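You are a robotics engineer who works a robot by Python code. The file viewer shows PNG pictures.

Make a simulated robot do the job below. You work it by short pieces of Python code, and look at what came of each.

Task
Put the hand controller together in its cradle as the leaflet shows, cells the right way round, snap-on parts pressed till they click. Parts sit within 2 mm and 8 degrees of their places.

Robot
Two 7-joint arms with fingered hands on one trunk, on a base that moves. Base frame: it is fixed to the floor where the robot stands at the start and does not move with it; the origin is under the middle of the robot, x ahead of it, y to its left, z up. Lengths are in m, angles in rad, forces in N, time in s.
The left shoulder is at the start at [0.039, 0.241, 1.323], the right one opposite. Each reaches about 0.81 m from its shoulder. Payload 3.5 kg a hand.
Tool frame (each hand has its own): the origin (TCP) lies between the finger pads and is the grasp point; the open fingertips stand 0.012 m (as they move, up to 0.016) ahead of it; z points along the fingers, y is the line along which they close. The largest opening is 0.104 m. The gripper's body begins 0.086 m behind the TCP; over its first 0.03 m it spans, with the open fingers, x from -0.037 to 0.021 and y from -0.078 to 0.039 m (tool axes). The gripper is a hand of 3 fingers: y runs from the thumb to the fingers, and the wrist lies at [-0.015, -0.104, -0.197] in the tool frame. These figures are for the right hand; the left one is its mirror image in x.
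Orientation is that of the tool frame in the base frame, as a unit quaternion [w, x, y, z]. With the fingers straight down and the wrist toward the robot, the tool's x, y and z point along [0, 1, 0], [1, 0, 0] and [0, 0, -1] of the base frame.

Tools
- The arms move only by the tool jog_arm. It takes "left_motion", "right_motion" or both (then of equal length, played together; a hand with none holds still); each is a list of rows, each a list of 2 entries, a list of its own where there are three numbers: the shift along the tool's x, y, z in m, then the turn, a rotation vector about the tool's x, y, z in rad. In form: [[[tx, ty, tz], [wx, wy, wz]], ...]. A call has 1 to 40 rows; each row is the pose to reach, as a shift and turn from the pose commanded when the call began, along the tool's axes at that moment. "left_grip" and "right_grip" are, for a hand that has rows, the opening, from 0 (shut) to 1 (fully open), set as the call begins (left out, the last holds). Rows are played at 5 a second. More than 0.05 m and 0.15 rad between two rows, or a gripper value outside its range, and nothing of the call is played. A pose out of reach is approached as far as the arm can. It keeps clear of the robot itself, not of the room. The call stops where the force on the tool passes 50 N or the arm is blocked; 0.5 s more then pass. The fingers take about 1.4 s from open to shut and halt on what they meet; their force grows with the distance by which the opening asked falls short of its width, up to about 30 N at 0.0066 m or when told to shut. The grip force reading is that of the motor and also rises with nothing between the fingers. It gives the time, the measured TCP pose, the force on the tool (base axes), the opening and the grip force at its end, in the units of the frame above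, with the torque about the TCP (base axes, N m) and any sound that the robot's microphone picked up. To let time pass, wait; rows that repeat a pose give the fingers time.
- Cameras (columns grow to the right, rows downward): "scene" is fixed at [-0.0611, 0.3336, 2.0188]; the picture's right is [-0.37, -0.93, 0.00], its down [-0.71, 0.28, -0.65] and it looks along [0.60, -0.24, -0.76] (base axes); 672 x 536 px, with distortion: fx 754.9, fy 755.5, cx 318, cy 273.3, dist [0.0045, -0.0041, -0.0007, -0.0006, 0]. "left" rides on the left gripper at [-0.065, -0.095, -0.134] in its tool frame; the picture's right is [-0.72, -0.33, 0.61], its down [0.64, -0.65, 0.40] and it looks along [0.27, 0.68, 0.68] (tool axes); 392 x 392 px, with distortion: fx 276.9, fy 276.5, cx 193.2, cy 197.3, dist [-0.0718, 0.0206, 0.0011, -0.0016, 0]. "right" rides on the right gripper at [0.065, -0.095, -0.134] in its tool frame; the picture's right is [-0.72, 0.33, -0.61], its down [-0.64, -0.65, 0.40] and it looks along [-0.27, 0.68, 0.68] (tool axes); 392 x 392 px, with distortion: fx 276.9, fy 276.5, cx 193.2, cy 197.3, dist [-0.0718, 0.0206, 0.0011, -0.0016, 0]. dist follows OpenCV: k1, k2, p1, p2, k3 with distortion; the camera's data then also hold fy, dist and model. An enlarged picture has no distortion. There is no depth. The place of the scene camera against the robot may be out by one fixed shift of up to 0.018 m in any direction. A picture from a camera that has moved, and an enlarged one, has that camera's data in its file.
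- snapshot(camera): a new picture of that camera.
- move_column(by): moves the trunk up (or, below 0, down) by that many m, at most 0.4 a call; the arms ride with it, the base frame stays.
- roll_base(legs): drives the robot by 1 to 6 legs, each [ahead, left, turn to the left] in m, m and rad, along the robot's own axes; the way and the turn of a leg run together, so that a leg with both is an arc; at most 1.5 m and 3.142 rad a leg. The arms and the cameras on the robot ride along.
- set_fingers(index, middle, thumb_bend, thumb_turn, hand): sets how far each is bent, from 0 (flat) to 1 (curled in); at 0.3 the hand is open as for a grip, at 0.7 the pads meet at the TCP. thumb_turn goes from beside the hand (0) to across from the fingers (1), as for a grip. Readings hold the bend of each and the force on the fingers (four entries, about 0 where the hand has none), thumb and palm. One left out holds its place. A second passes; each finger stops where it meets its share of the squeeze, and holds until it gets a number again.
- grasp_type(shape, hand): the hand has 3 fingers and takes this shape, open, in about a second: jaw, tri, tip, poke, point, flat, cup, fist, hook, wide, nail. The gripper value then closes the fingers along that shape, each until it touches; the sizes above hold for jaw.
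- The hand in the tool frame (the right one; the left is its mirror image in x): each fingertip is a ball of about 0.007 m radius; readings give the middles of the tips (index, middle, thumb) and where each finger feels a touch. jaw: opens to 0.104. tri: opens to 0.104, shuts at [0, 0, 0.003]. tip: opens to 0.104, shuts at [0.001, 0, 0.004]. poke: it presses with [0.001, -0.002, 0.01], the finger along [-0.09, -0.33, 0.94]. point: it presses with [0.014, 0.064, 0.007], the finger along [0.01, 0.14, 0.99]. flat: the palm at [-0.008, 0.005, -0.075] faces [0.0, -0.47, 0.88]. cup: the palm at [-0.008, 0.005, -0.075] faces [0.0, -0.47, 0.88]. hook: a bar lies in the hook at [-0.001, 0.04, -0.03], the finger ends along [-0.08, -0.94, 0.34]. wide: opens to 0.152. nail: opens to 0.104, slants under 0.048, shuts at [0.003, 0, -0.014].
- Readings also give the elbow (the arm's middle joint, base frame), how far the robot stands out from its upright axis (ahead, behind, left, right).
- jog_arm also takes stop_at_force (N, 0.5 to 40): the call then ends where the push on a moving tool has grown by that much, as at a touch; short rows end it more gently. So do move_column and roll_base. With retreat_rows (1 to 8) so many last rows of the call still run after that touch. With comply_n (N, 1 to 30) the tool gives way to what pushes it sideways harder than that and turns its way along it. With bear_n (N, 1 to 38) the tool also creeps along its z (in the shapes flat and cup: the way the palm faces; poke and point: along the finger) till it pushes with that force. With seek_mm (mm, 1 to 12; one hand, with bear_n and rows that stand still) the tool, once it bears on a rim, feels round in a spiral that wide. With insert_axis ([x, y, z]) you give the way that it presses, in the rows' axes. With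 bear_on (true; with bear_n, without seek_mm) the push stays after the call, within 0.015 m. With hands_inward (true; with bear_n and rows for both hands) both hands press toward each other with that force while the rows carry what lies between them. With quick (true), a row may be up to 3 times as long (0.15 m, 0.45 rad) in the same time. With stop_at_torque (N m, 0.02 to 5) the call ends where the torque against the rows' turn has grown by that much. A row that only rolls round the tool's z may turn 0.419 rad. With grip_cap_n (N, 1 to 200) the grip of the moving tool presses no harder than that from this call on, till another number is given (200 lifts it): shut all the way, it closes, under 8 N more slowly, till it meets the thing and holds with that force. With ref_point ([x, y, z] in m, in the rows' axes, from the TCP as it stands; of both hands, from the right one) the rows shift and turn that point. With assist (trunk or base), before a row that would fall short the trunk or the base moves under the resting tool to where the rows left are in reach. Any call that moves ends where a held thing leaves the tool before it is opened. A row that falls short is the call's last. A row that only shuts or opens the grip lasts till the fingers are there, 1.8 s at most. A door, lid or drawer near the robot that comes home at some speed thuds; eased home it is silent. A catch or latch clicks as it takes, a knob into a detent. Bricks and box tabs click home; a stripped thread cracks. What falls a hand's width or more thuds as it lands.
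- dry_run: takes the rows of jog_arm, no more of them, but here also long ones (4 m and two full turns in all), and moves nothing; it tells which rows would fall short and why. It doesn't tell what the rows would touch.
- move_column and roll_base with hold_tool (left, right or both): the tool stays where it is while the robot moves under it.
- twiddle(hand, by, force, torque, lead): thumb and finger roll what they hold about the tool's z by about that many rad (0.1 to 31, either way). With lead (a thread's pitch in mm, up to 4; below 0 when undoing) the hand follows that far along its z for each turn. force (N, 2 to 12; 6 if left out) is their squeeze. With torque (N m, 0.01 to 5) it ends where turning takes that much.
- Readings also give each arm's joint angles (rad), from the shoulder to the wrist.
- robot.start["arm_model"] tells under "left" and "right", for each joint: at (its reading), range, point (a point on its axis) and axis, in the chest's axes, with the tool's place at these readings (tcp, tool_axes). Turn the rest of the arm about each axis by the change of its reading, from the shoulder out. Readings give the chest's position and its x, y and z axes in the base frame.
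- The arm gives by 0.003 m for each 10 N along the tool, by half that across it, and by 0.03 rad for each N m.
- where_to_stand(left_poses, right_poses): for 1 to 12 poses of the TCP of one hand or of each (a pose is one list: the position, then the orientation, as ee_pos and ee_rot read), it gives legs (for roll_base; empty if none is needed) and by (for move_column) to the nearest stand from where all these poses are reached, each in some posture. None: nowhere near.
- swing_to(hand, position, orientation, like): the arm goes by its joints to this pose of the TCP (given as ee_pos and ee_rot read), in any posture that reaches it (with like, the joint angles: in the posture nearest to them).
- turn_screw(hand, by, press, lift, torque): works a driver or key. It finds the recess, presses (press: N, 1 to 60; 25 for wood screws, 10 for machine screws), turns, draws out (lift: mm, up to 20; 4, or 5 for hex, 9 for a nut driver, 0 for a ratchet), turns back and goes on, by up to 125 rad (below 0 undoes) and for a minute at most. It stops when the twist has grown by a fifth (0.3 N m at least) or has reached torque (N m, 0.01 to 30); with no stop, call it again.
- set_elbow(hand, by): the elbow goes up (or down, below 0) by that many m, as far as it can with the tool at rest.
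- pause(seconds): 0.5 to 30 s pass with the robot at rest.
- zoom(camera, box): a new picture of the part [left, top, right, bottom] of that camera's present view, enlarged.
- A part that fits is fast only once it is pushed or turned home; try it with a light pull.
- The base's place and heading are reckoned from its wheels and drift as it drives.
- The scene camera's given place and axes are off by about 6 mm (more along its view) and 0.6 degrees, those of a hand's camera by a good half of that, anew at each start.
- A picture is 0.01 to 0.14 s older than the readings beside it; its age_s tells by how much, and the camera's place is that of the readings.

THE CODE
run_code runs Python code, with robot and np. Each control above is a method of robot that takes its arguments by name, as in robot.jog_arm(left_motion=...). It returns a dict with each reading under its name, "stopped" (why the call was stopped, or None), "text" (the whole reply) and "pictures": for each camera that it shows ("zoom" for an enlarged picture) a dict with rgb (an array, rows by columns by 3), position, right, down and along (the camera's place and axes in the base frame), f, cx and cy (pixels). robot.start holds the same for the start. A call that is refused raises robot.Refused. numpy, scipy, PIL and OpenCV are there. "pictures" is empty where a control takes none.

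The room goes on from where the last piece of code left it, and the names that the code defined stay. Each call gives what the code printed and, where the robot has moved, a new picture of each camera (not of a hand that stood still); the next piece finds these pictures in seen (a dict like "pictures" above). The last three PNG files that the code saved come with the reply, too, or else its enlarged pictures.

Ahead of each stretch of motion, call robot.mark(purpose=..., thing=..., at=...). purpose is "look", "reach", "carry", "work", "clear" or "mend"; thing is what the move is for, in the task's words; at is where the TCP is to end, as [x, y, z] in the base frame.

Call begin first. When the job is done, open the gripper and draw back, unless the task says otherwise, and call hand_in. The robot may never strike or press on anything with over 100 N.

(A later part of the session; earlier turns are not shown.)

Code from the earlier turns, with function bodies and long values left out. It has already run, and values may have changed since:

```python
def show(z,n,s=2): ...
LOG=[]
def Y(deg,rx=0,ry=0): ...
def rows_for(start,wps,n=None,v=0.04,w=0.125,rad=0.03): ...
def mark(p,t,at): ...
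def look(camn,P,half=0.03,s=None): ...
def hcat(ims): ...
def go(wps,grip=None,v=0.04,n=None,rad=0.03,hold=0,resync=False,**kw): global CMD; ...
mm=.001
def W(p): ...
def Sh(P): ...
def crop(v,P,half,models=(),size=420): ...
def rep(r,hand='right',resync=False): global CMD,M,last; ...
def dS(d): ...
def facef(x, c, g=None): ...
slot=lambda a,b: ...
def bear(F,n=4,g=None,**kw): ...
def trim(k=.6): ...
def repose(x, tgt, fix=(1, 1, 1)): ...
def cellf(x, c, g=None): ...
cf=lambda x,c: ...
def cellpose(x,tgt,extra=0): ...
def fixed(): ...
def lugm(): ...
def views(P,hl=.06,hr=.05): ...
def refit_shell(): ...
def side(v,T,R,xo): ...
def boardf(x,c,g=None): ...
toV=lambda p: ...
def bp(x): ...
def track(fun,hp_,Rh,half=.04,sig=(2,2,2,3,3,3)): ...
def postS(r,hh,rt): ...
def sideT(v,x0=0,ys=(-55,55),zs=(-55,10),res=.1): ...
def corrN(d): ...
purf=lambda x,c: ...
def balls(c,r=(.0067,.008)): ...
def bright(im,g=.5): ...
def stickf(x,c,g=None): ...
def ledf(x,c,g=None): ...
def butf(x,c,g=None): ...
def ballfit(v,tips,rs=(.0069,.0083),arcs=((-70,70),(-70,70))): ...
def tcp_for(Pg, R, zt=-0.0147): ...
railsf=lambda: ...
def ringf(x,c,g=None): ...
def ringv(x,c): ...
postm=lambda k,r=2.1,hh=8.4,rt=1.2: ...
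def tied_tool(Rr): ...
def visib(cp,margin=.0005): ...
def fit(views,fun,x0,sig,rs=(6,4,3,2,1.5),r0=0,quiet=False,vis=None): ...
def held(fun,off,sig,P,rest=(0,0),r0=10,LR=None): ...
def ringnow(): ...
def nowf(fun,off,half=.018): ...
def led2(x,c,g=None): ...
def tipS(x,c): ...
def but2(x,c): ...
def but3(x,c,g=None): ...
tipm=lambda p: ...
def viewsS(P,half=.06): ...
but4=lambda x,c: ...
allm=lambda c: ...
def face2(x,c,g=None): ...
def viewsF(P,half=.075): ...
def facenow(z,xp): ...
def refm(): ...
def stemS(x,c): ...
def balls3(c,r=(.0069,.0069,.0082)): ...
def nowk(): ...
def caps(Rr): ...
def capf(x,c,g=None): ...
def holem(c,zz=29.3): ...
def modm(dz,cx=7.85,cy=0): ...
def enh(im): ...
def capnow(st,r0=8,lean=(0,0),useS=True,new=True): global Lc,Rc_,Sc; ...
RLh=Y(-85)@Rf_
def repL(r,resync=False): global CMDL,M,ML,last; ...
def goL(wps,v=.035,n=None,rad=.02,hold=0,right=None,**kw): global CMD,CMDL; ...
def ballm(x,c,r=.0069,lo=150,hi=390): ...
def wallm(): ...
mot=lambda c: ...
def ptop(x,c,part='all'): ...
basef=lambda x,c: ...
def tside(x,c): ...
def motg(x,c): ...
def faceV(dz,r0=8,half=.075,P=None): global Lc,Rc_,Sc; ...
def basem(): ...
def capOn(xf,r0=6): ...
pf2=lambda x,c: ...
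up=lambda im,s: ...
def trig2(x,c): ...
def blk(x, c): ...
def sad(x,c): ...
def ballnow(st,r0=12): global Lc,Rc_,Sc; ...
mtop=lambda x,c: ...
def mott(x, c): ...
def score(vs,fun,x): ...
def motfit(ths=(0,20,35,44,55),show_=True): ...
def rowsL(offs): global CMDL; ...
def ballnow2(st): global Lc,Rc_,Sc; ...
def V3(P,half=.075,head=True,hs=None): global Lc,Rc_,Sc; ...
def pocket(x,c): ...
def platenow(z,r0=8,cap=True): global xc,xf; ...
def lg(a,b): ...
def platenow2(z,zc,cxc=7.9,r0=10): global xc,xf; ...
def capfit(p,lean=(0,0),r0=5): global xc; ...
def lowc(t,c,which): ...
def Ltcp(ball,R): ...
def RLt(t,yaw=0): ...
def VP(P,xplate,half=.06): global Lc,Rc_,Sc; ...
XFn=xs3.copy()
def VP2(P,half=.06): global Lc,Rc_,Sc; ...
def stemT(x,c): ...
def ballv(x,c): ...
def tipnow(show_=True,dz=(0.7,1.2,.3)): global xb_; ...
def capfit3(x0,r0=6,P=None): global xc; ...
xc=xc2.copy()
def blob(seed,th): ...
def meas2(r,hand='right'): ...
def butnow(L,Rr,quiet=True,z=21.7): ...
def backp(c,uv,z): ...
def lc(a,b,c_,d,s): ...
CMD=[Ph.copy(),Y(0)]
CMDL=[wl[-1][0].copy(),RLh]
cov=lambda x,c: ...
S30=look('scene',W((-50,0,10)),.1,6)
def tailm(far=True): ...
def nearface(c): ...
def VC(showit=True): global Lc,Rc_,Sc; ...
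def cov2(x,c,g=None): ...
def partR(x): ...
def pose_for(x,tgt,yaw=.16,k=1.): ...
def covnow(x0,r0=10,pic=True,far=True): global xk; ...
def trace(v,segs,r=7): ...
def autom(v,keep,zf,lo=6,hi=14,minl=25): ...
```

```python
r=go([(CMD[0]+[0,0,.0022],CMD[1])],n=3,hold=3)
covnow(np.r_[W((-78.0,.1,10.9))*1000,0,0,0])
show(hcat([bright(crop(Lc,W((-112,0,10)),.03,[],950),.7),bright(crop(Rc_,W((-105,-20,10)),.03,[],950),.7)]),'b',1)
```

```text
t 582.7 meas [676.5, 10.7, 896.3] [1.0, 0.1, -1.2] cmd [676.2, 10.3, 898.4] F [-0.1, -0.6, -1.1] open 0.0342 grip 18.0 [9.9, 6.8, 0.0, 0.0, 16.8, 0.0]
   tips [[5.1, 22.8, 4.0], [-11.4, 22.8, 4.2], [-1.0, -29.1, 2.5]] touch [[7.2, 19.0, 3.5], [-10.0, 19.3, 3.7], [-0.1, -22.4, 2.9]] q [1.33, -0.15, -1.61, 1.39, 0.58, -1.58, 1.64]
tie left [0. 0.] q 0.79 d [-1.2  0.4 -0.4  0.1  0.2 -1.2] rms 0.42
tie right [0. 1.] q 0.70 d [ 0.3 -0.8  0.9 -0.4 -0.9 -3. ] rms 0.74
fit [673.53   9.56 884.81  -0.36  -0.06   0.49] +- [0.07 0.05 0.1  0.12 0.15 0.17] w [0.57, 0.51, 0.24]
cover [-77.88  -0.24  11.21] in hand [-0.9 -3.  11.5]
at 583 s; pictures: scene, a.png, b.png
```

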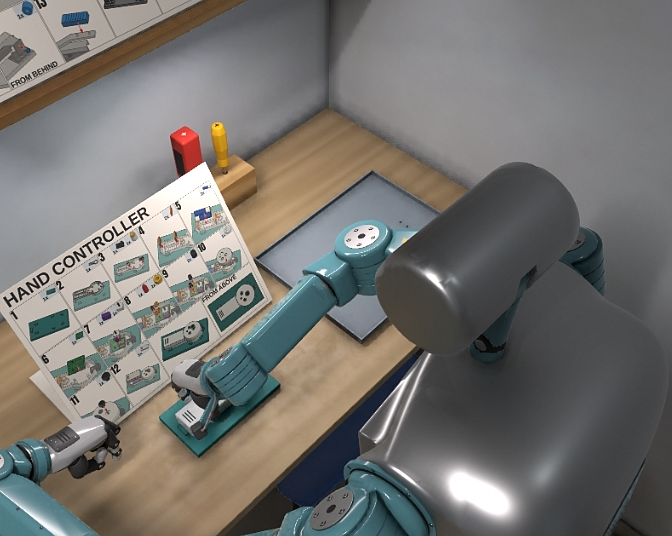

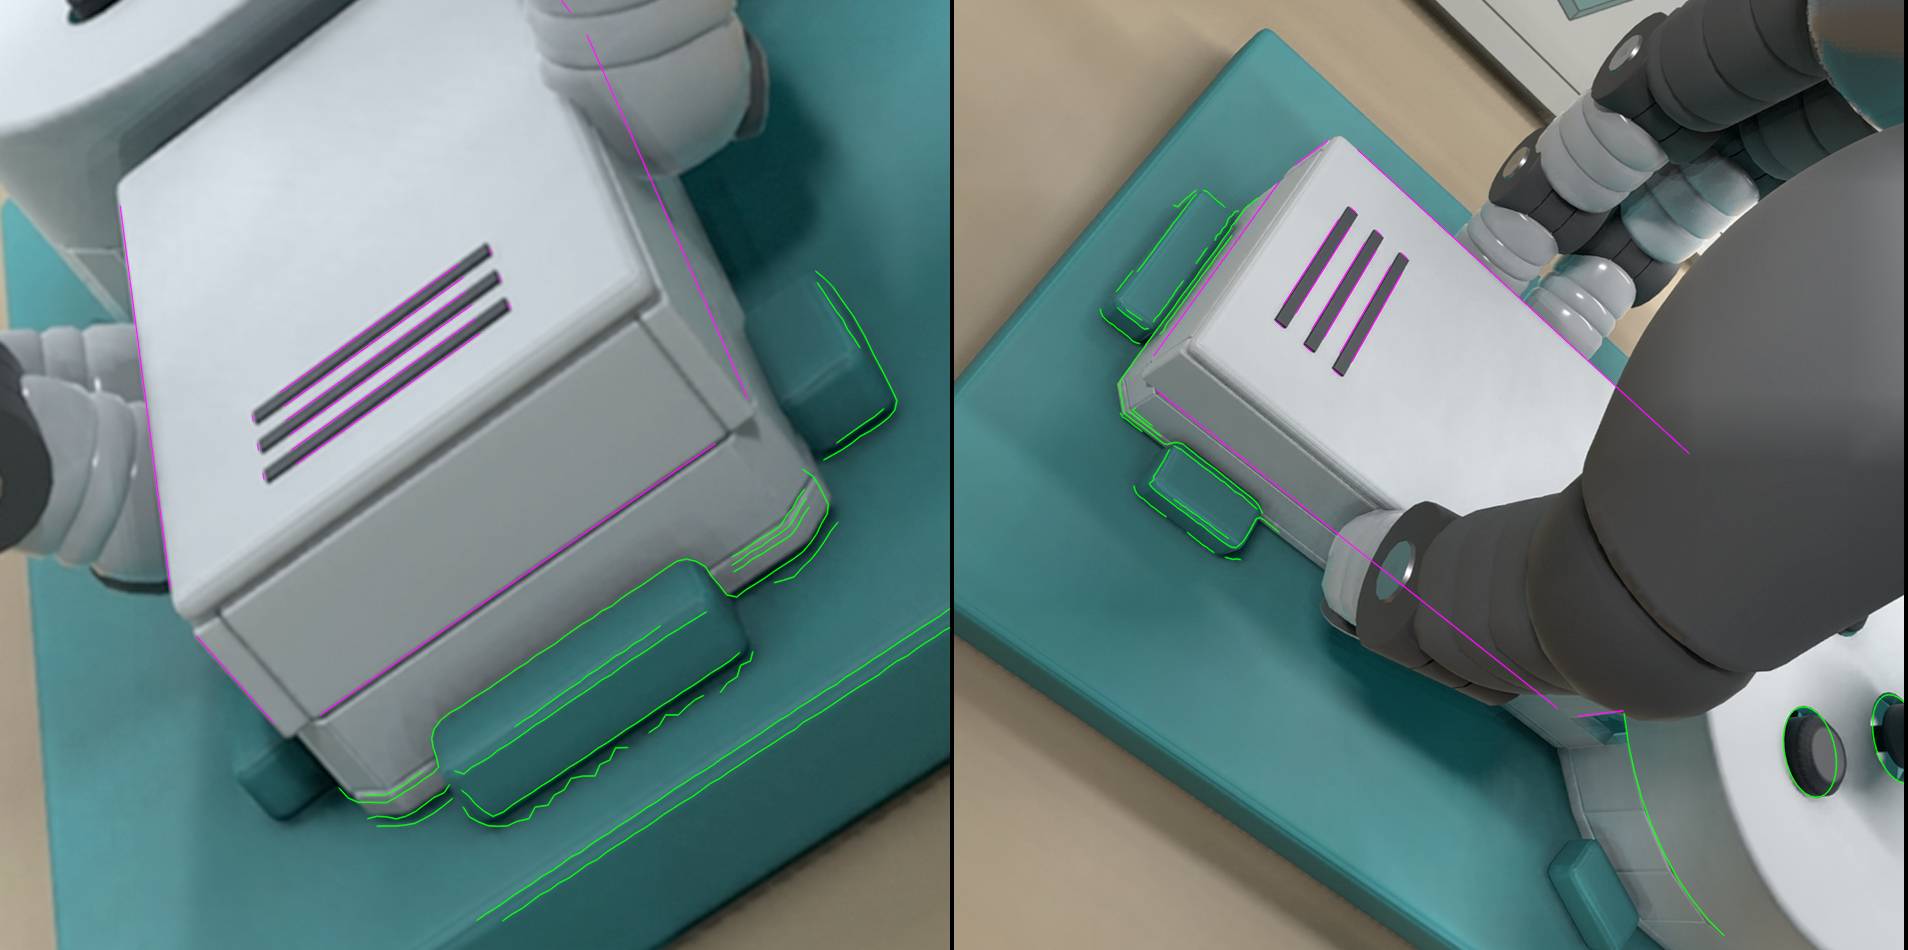

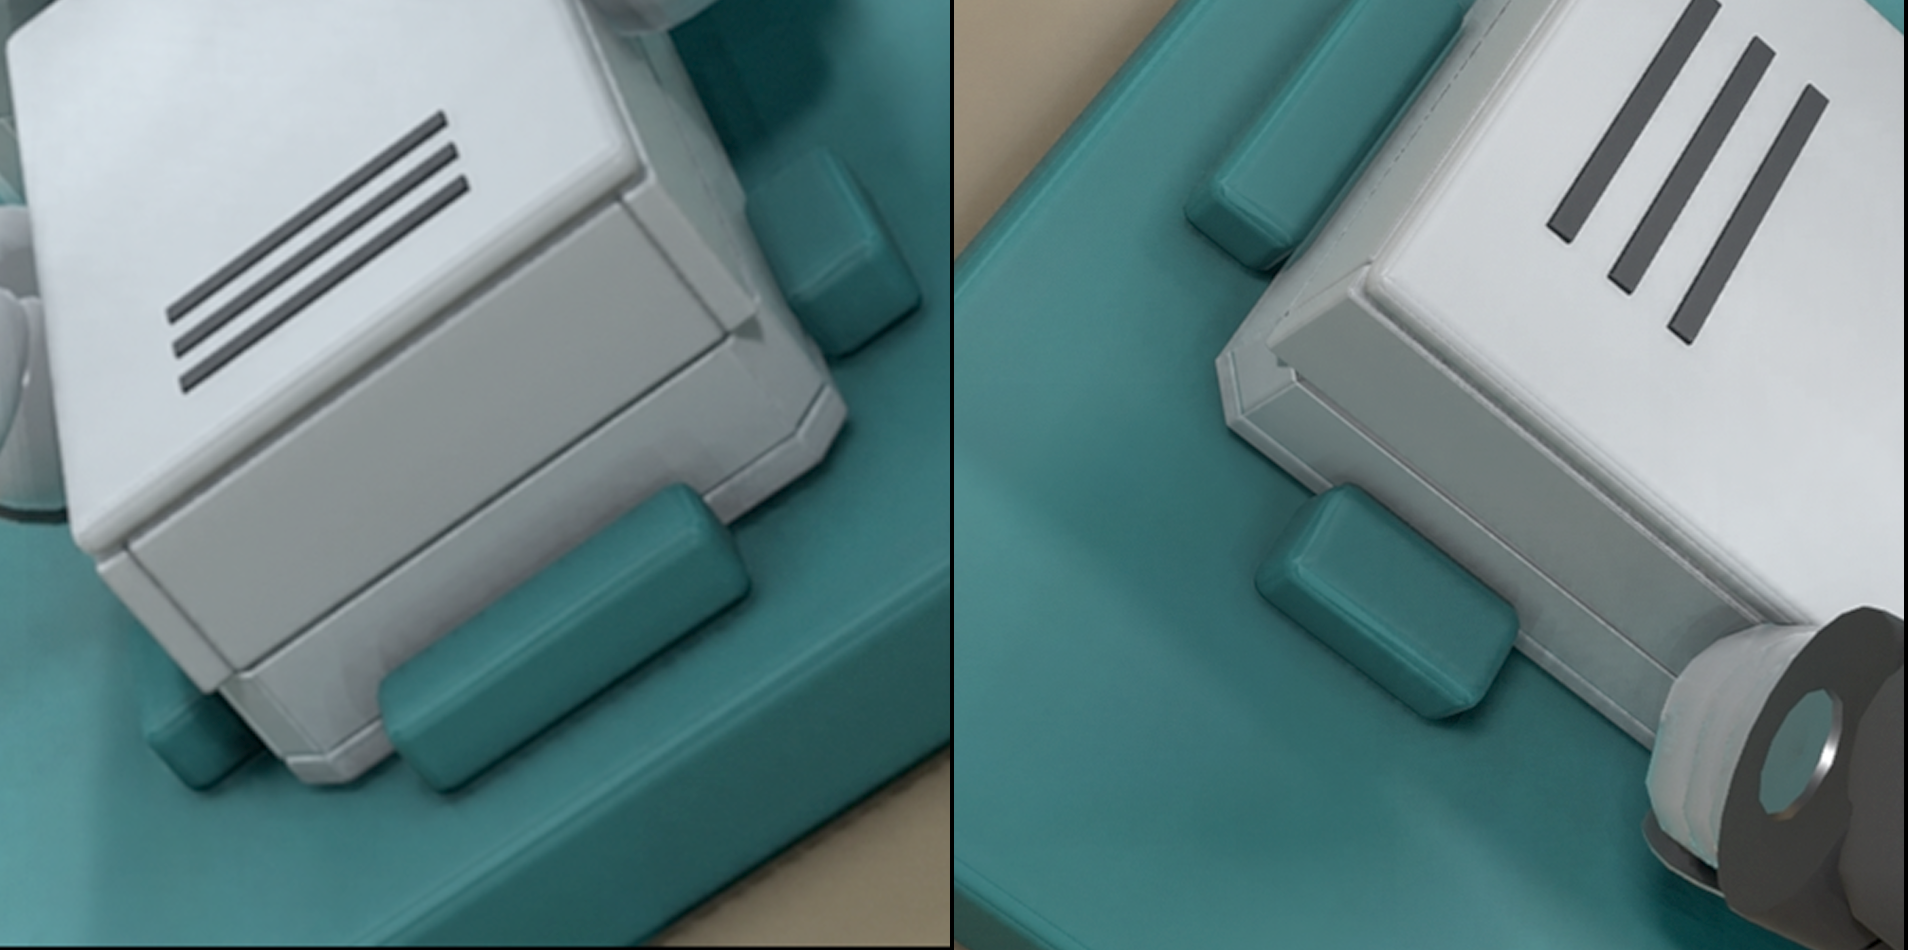

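```python
r=go([(CMD[0]+[0,0,-.0018],CMD[1])],n=2,hold=1)
mark('clear','battery cover',[.62,-.03,1.0])
r=go([(CMD[0],CMD[1])],grip=.62,n=1,hold=3)
wr=[(CMD[0]+[0,0,.05],CMD[1]),(np.array([.645,-.02,.99]),Y(0)),(np.array([.615,-.06,1.01]),Y(0))]
wl=[(np.array([.68,.19,.955]),RLh),(np.array([.65,.23,.99]),RLh)]
rr=rows_for(CMD,wr,n=10,rad=.02);rl=rows_for(CMDL,wl,n=10,rad=.02)
print(robot.dry_run(left_motion=rl,right_motion=rr)['text'][:400])
covnow(np.r_[W((-78.0,.1,10.6))*1000,0,0,0])
```

```text
t 583.4 meas [676.4, 10.7, 896.1] [1.0, 0.1, -1.1] cmd [676.2, 10.3, 896.6] F [-0.3, -0.2, 0.2] open 0.0342 grip 17.9 [9.8, 6.8, 0.1, 0.0, 17.4, 0.0]
   tips [[5.1, 22.8, 4.0], [-11.4, 22.8, 4.2], [-1.0, -29.1, 2.5]] touch [[6.2, 19.1, 4.0], [-10.0, 19.2, 4.2], [0.3, -22.5, 2.8]] q [1.32, -0.16, -1.62, 1.39, 0.58, -1.58, 1.64]
t 585.4 meas [676.8, 10.3, 895.9] [1.0, 0.1, -1.2] cmd [676.2, 10.3, 896.6] F [-0.0, 0.2, 0.2] open 0.0641 grip 0.0 [0.0, 0.1, 0.0, 0.0, 0.1, 0.1]
   tips [[6.3, 39.3, 4.4], [-10.5, 39.1, 4.6], [0.0, -41.0, 2.3]] touch [] q [1.32, -0.15, -1.62, 1.39, 0.58, -1.58, 1.64]
every row is in reach
left fingertips at the last pose, as now bent (base frame): [[0.493, 0.476, 0.988], [0.497, 0.501, 1.032], [0.485, 0.491, 1.028]]
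right fingertips at the last pose, as now bent (base frame): [[0.618, 0.222, 1.005], [0.625, 0.206, 1.005], [0.547, 0.183, 1.007]]
tie left [0. 0.] q 0.78 d [-1.3  0.5 -0.4 -0.3  0.1 -1.3] rms 0.40
tie right [0. 0.] q 0.64 d [ 0.3 -1.   0.7  1.3 -0.9 -3.3] rms 0.72
fit [673.5    9.3  884.53  -0.53   0.26  -0.32] +- [0.07 0.05 0.12 0.1  0.24 0.19] w [0.4, 0.25, 0.24]
cover [-77.61  -0.27  10.93] in hand [-0.8 -3.3 11.4]
at 585 s; pictures: scene, right, a.png
```

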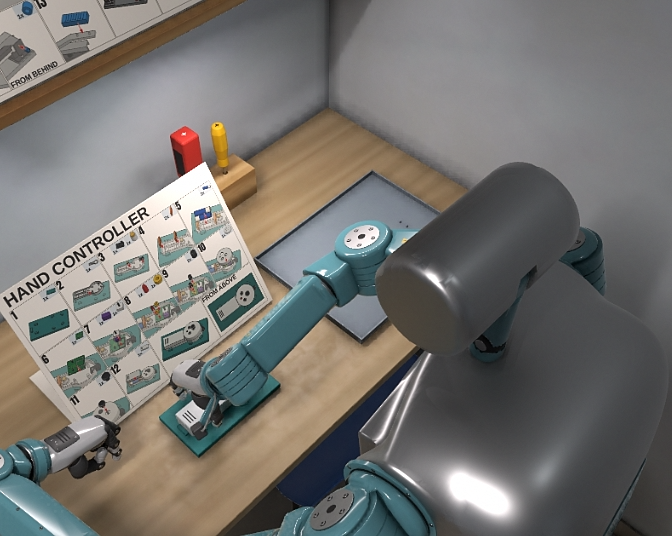

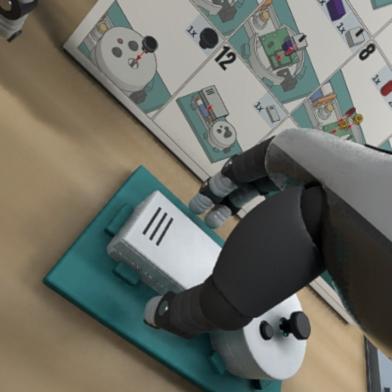

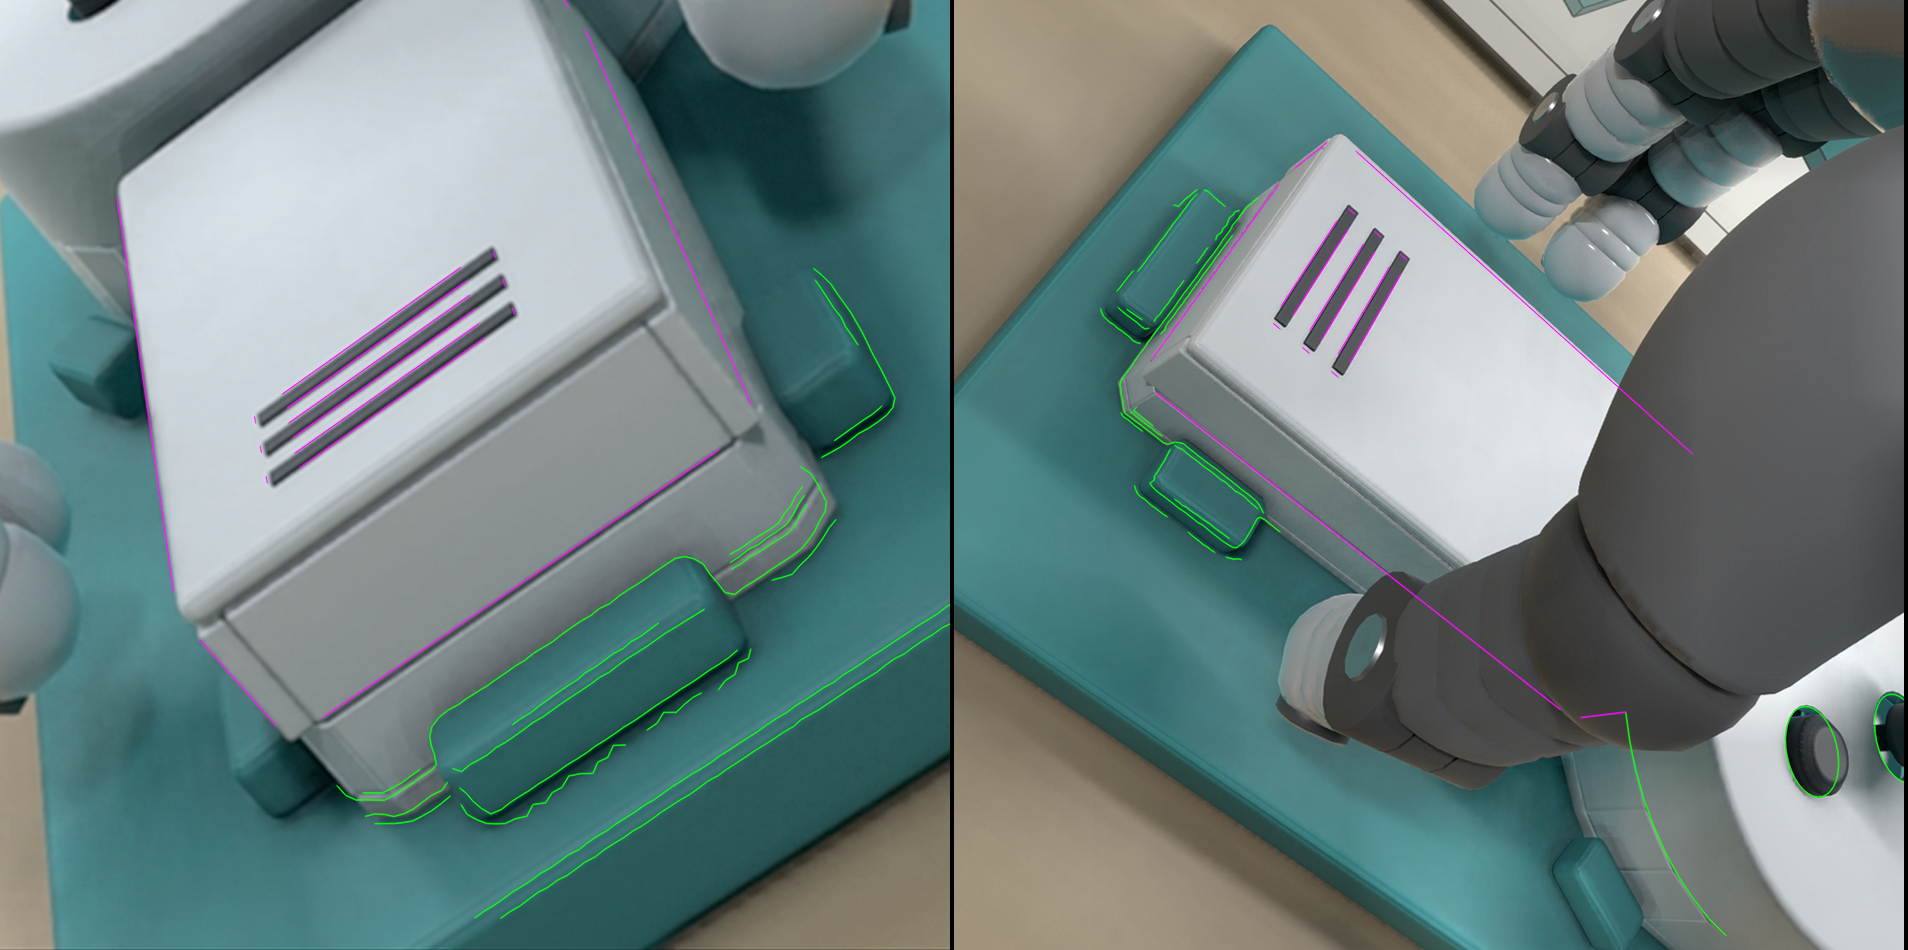

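```python
L,Rr,S=VP2(W((8,-1,34)),half=.05)
capfit3(xc)
print(Sh(XFn[:3]*mm),XFn[3:])
for r_ in LOG[-14:]:
    print(r_['t'],[l for l in r_['text'].split('\n') if 'heard' in l])
```

```text
tie right [ 3. -9.] q 0.33 d [ 0.2 -1.2  0.3 -0.8  0.7 -0.7] rms 0.63
tie right [0. 0.] q 0.34 d [-0.  -1.   0.6 -0.7  0.7 -0.7] rms 0.57
tie left [ 1. -3.] q 0.67 d [-0.9 -0.2 -0.1  0.5  1.2 -1.5] rms 0.48
tie left [0. 0.] q 0.67 d [-0.9 -0.2 -0.1  0.5  1.1 -1.5] rms 0.48
fit [673.39 -77.05 905.21  -1.08   0.19] +- [0.07 0.12 0.08 0.27 0.32] w [0.42, 0.59]
cap [ 8.73 -0.84 31.61] in hand [-87.5  -4.9  -7.6]
[-0.3801 -0.7303 31.3009] [-2.7159  0.0039 -0.0031]
561.9 []
565.9 []
565.9 []
567.4 []
569.4 []
574.3 []
575.8 []
577.6 []
578.5 []
579.9 ['heard: snap']
581.4 []
582.7 []
583.4 []
585.4 []
at 585 s; pictures: a.png
```

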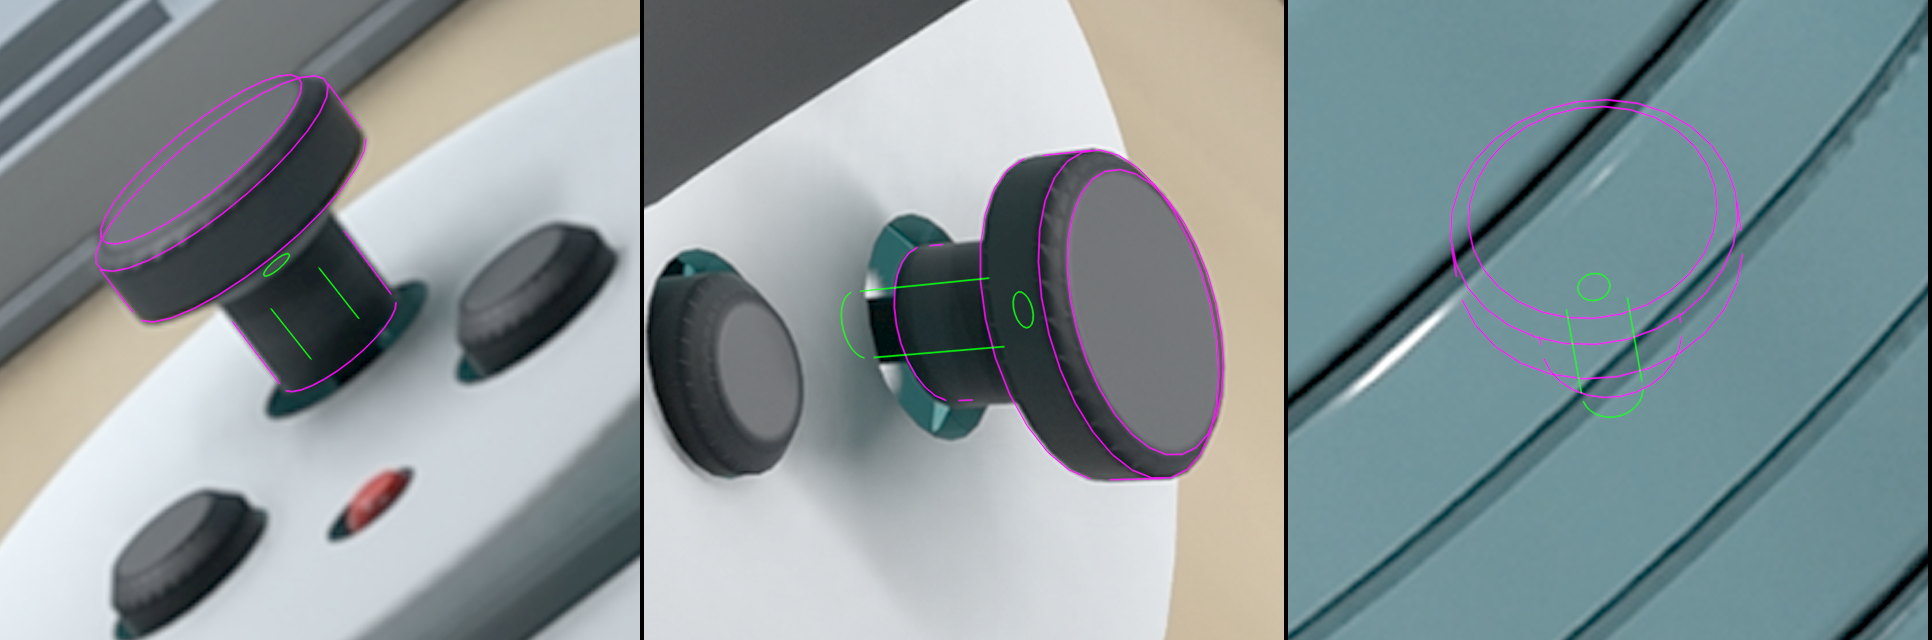

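```python
wr=[(CMD[0]+[0,0,.06],CMD[1]),(np.array([.655,-.06,.995]),Y(0)),(np.array([.635,-.22,1.0]),Y(0))]
wl=[(np.array([.68,.19,.955]),RLh),(np.array([.65,.23,.99]),RLh)]
rr=rows_for(CMD,wr,n=13,rad=.02);rl=rows_for(CMDL,wl,n=13,rad=.02)
t_=robot.dry_run(left_motion=rl,right_motion=rr)['text'];print(t_[:100])
if t_.startswith('every row'):
    mark('clear','hand controller',wr[-1][0])
    r=robot.jog_arm(left_motion=rl,right_motion=rr,right_grip=.9,left_grip=1.0)
    CMD=[wr[-1][0].copy(),Y(0)];CMDL=[wl[-1][0].copy(),RLh]
    rep(r);repL(r);print(r['left_opening'],r['left_shape'])
    S=look('scene',W((-40,0,15)),.11,6);S['d']=S30['d'].copy()
    show(crop(S,W((-40,0,15)),.105,[],1300),'a',1)
    show(crop(S,W((-40,0,15)),.105,[lambda c:cov2(np.r_[W((-78.1,.1,10.4))*1000,.16,0,0],c),lambda c:face2(XFn,c),lambda c:capf(xc,c)],1300),'b',1)
```

```text
every row is in reach
left fingertips at the last pose, as now bent (base frame): [[0.493, 0.476, 0.
t 588.5 meas [633.7, -219.7, 999.2] [-0.2, 0.0, -0.3] cmd [635.0, -220.0, 1000.0] F [-0.3, -0.6, 0.5] open 0.0958 grip 0.0 [0.0, 0.0, 0.0, 0.1, 0.0, 0.0]
   tips [[6.1, 54.0, 3.8], [-10.9, 54.8, 4.0], [-0.4, -54.8, 2.8]] touch [] q [1.54, 0.63, -1.54, 2.36, 0.82, -1.76, 1.74]
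t 588.5 L meas [649.1, 229.6, 990.7] [-84.8, -19.3, -5.2] cmd [650.0, 230.0, 990.0] F [0.7, -0.9, -0.3] [0.0, 0.0, 0.0, 0.0, 0.1, 0.1] | R [633.7, -219.7, 999.2] [-0.3, -0.6, 0.5]
   tips [[-2.6, -0.4, 3.4], [8.9, -3.9, -47.0], [-6.1, -3.7, -40.7]] touch []
0.0 poke
at 588 s; pictures: scene, right, left, a.png, b.png
```

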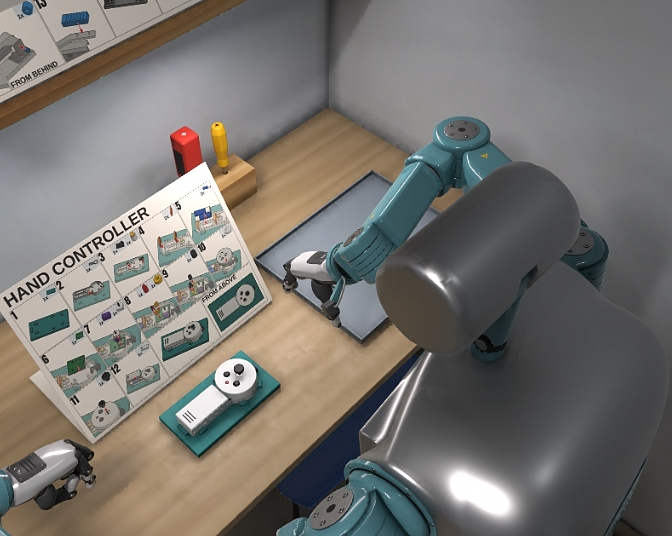

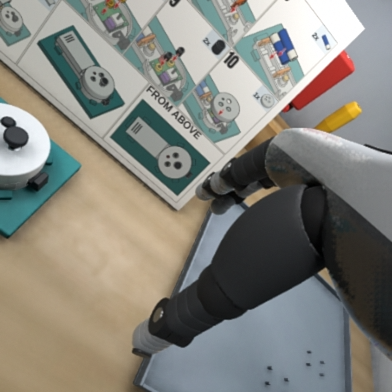

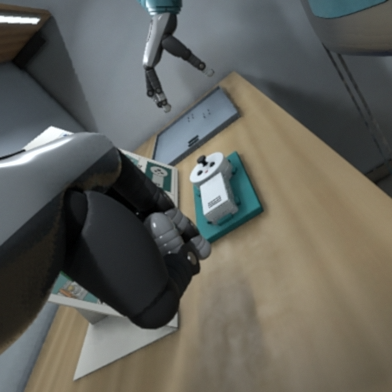

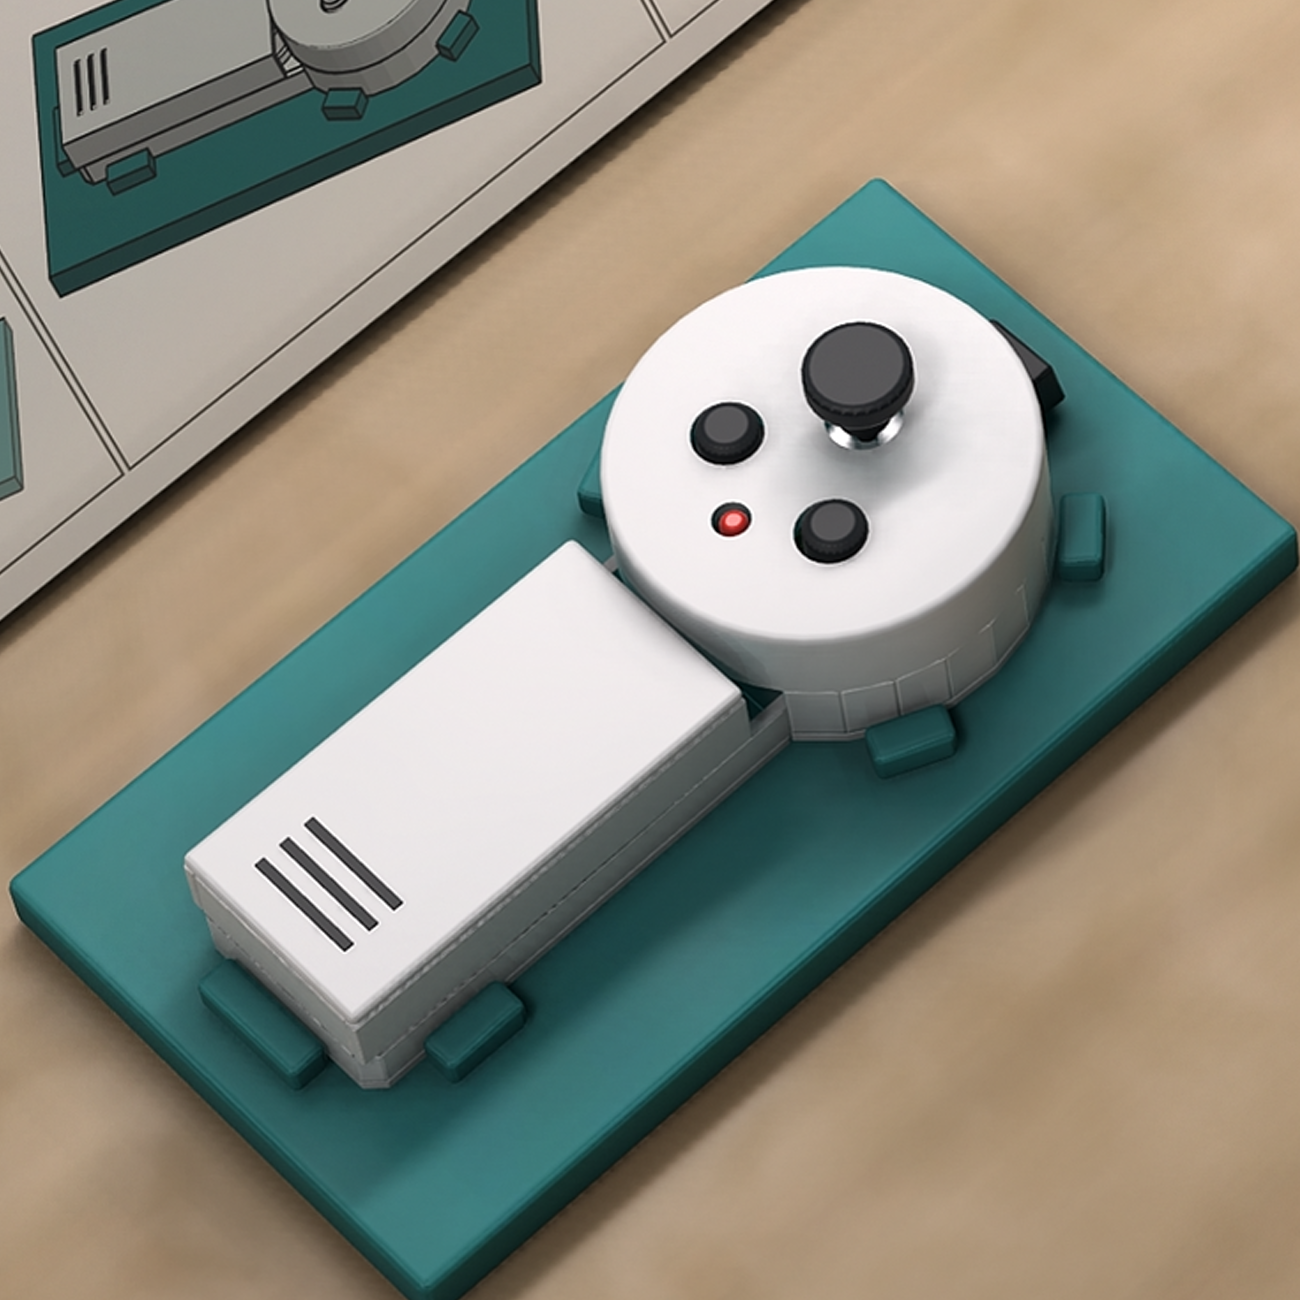

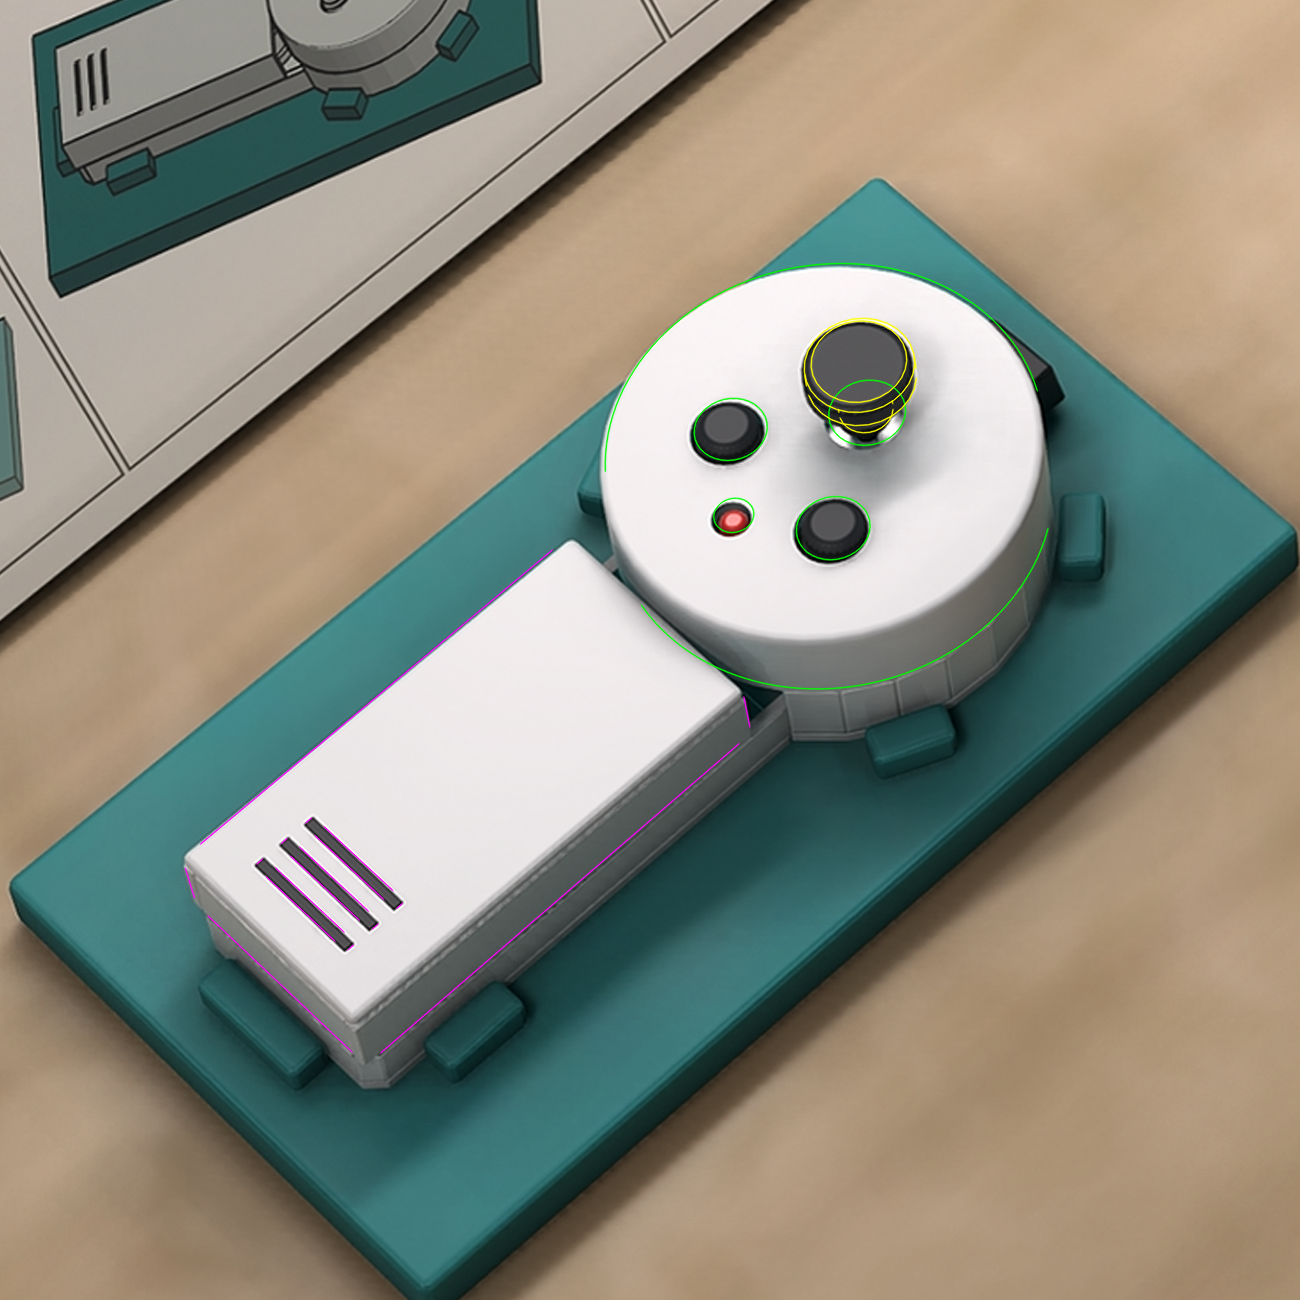

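```python
Rr=look('right',W((25,0,15)),.045,6)
show(bright(crop(Rr,W((25,0,15)),.045,[],1000),.7),'a',1)
z=robot.zoom(camera='scene',box=[0,0,250,130])['pictures']['zoom'];show(z,'b',2)
Lz=look('left',np.array([.70,-.45,.866]),.2,6);show(Lz,'c',min(2,1200/Lz['rgb'].shape[1]))
```

```text
at 588 s; pictures: a.png, b.png, c.png
```

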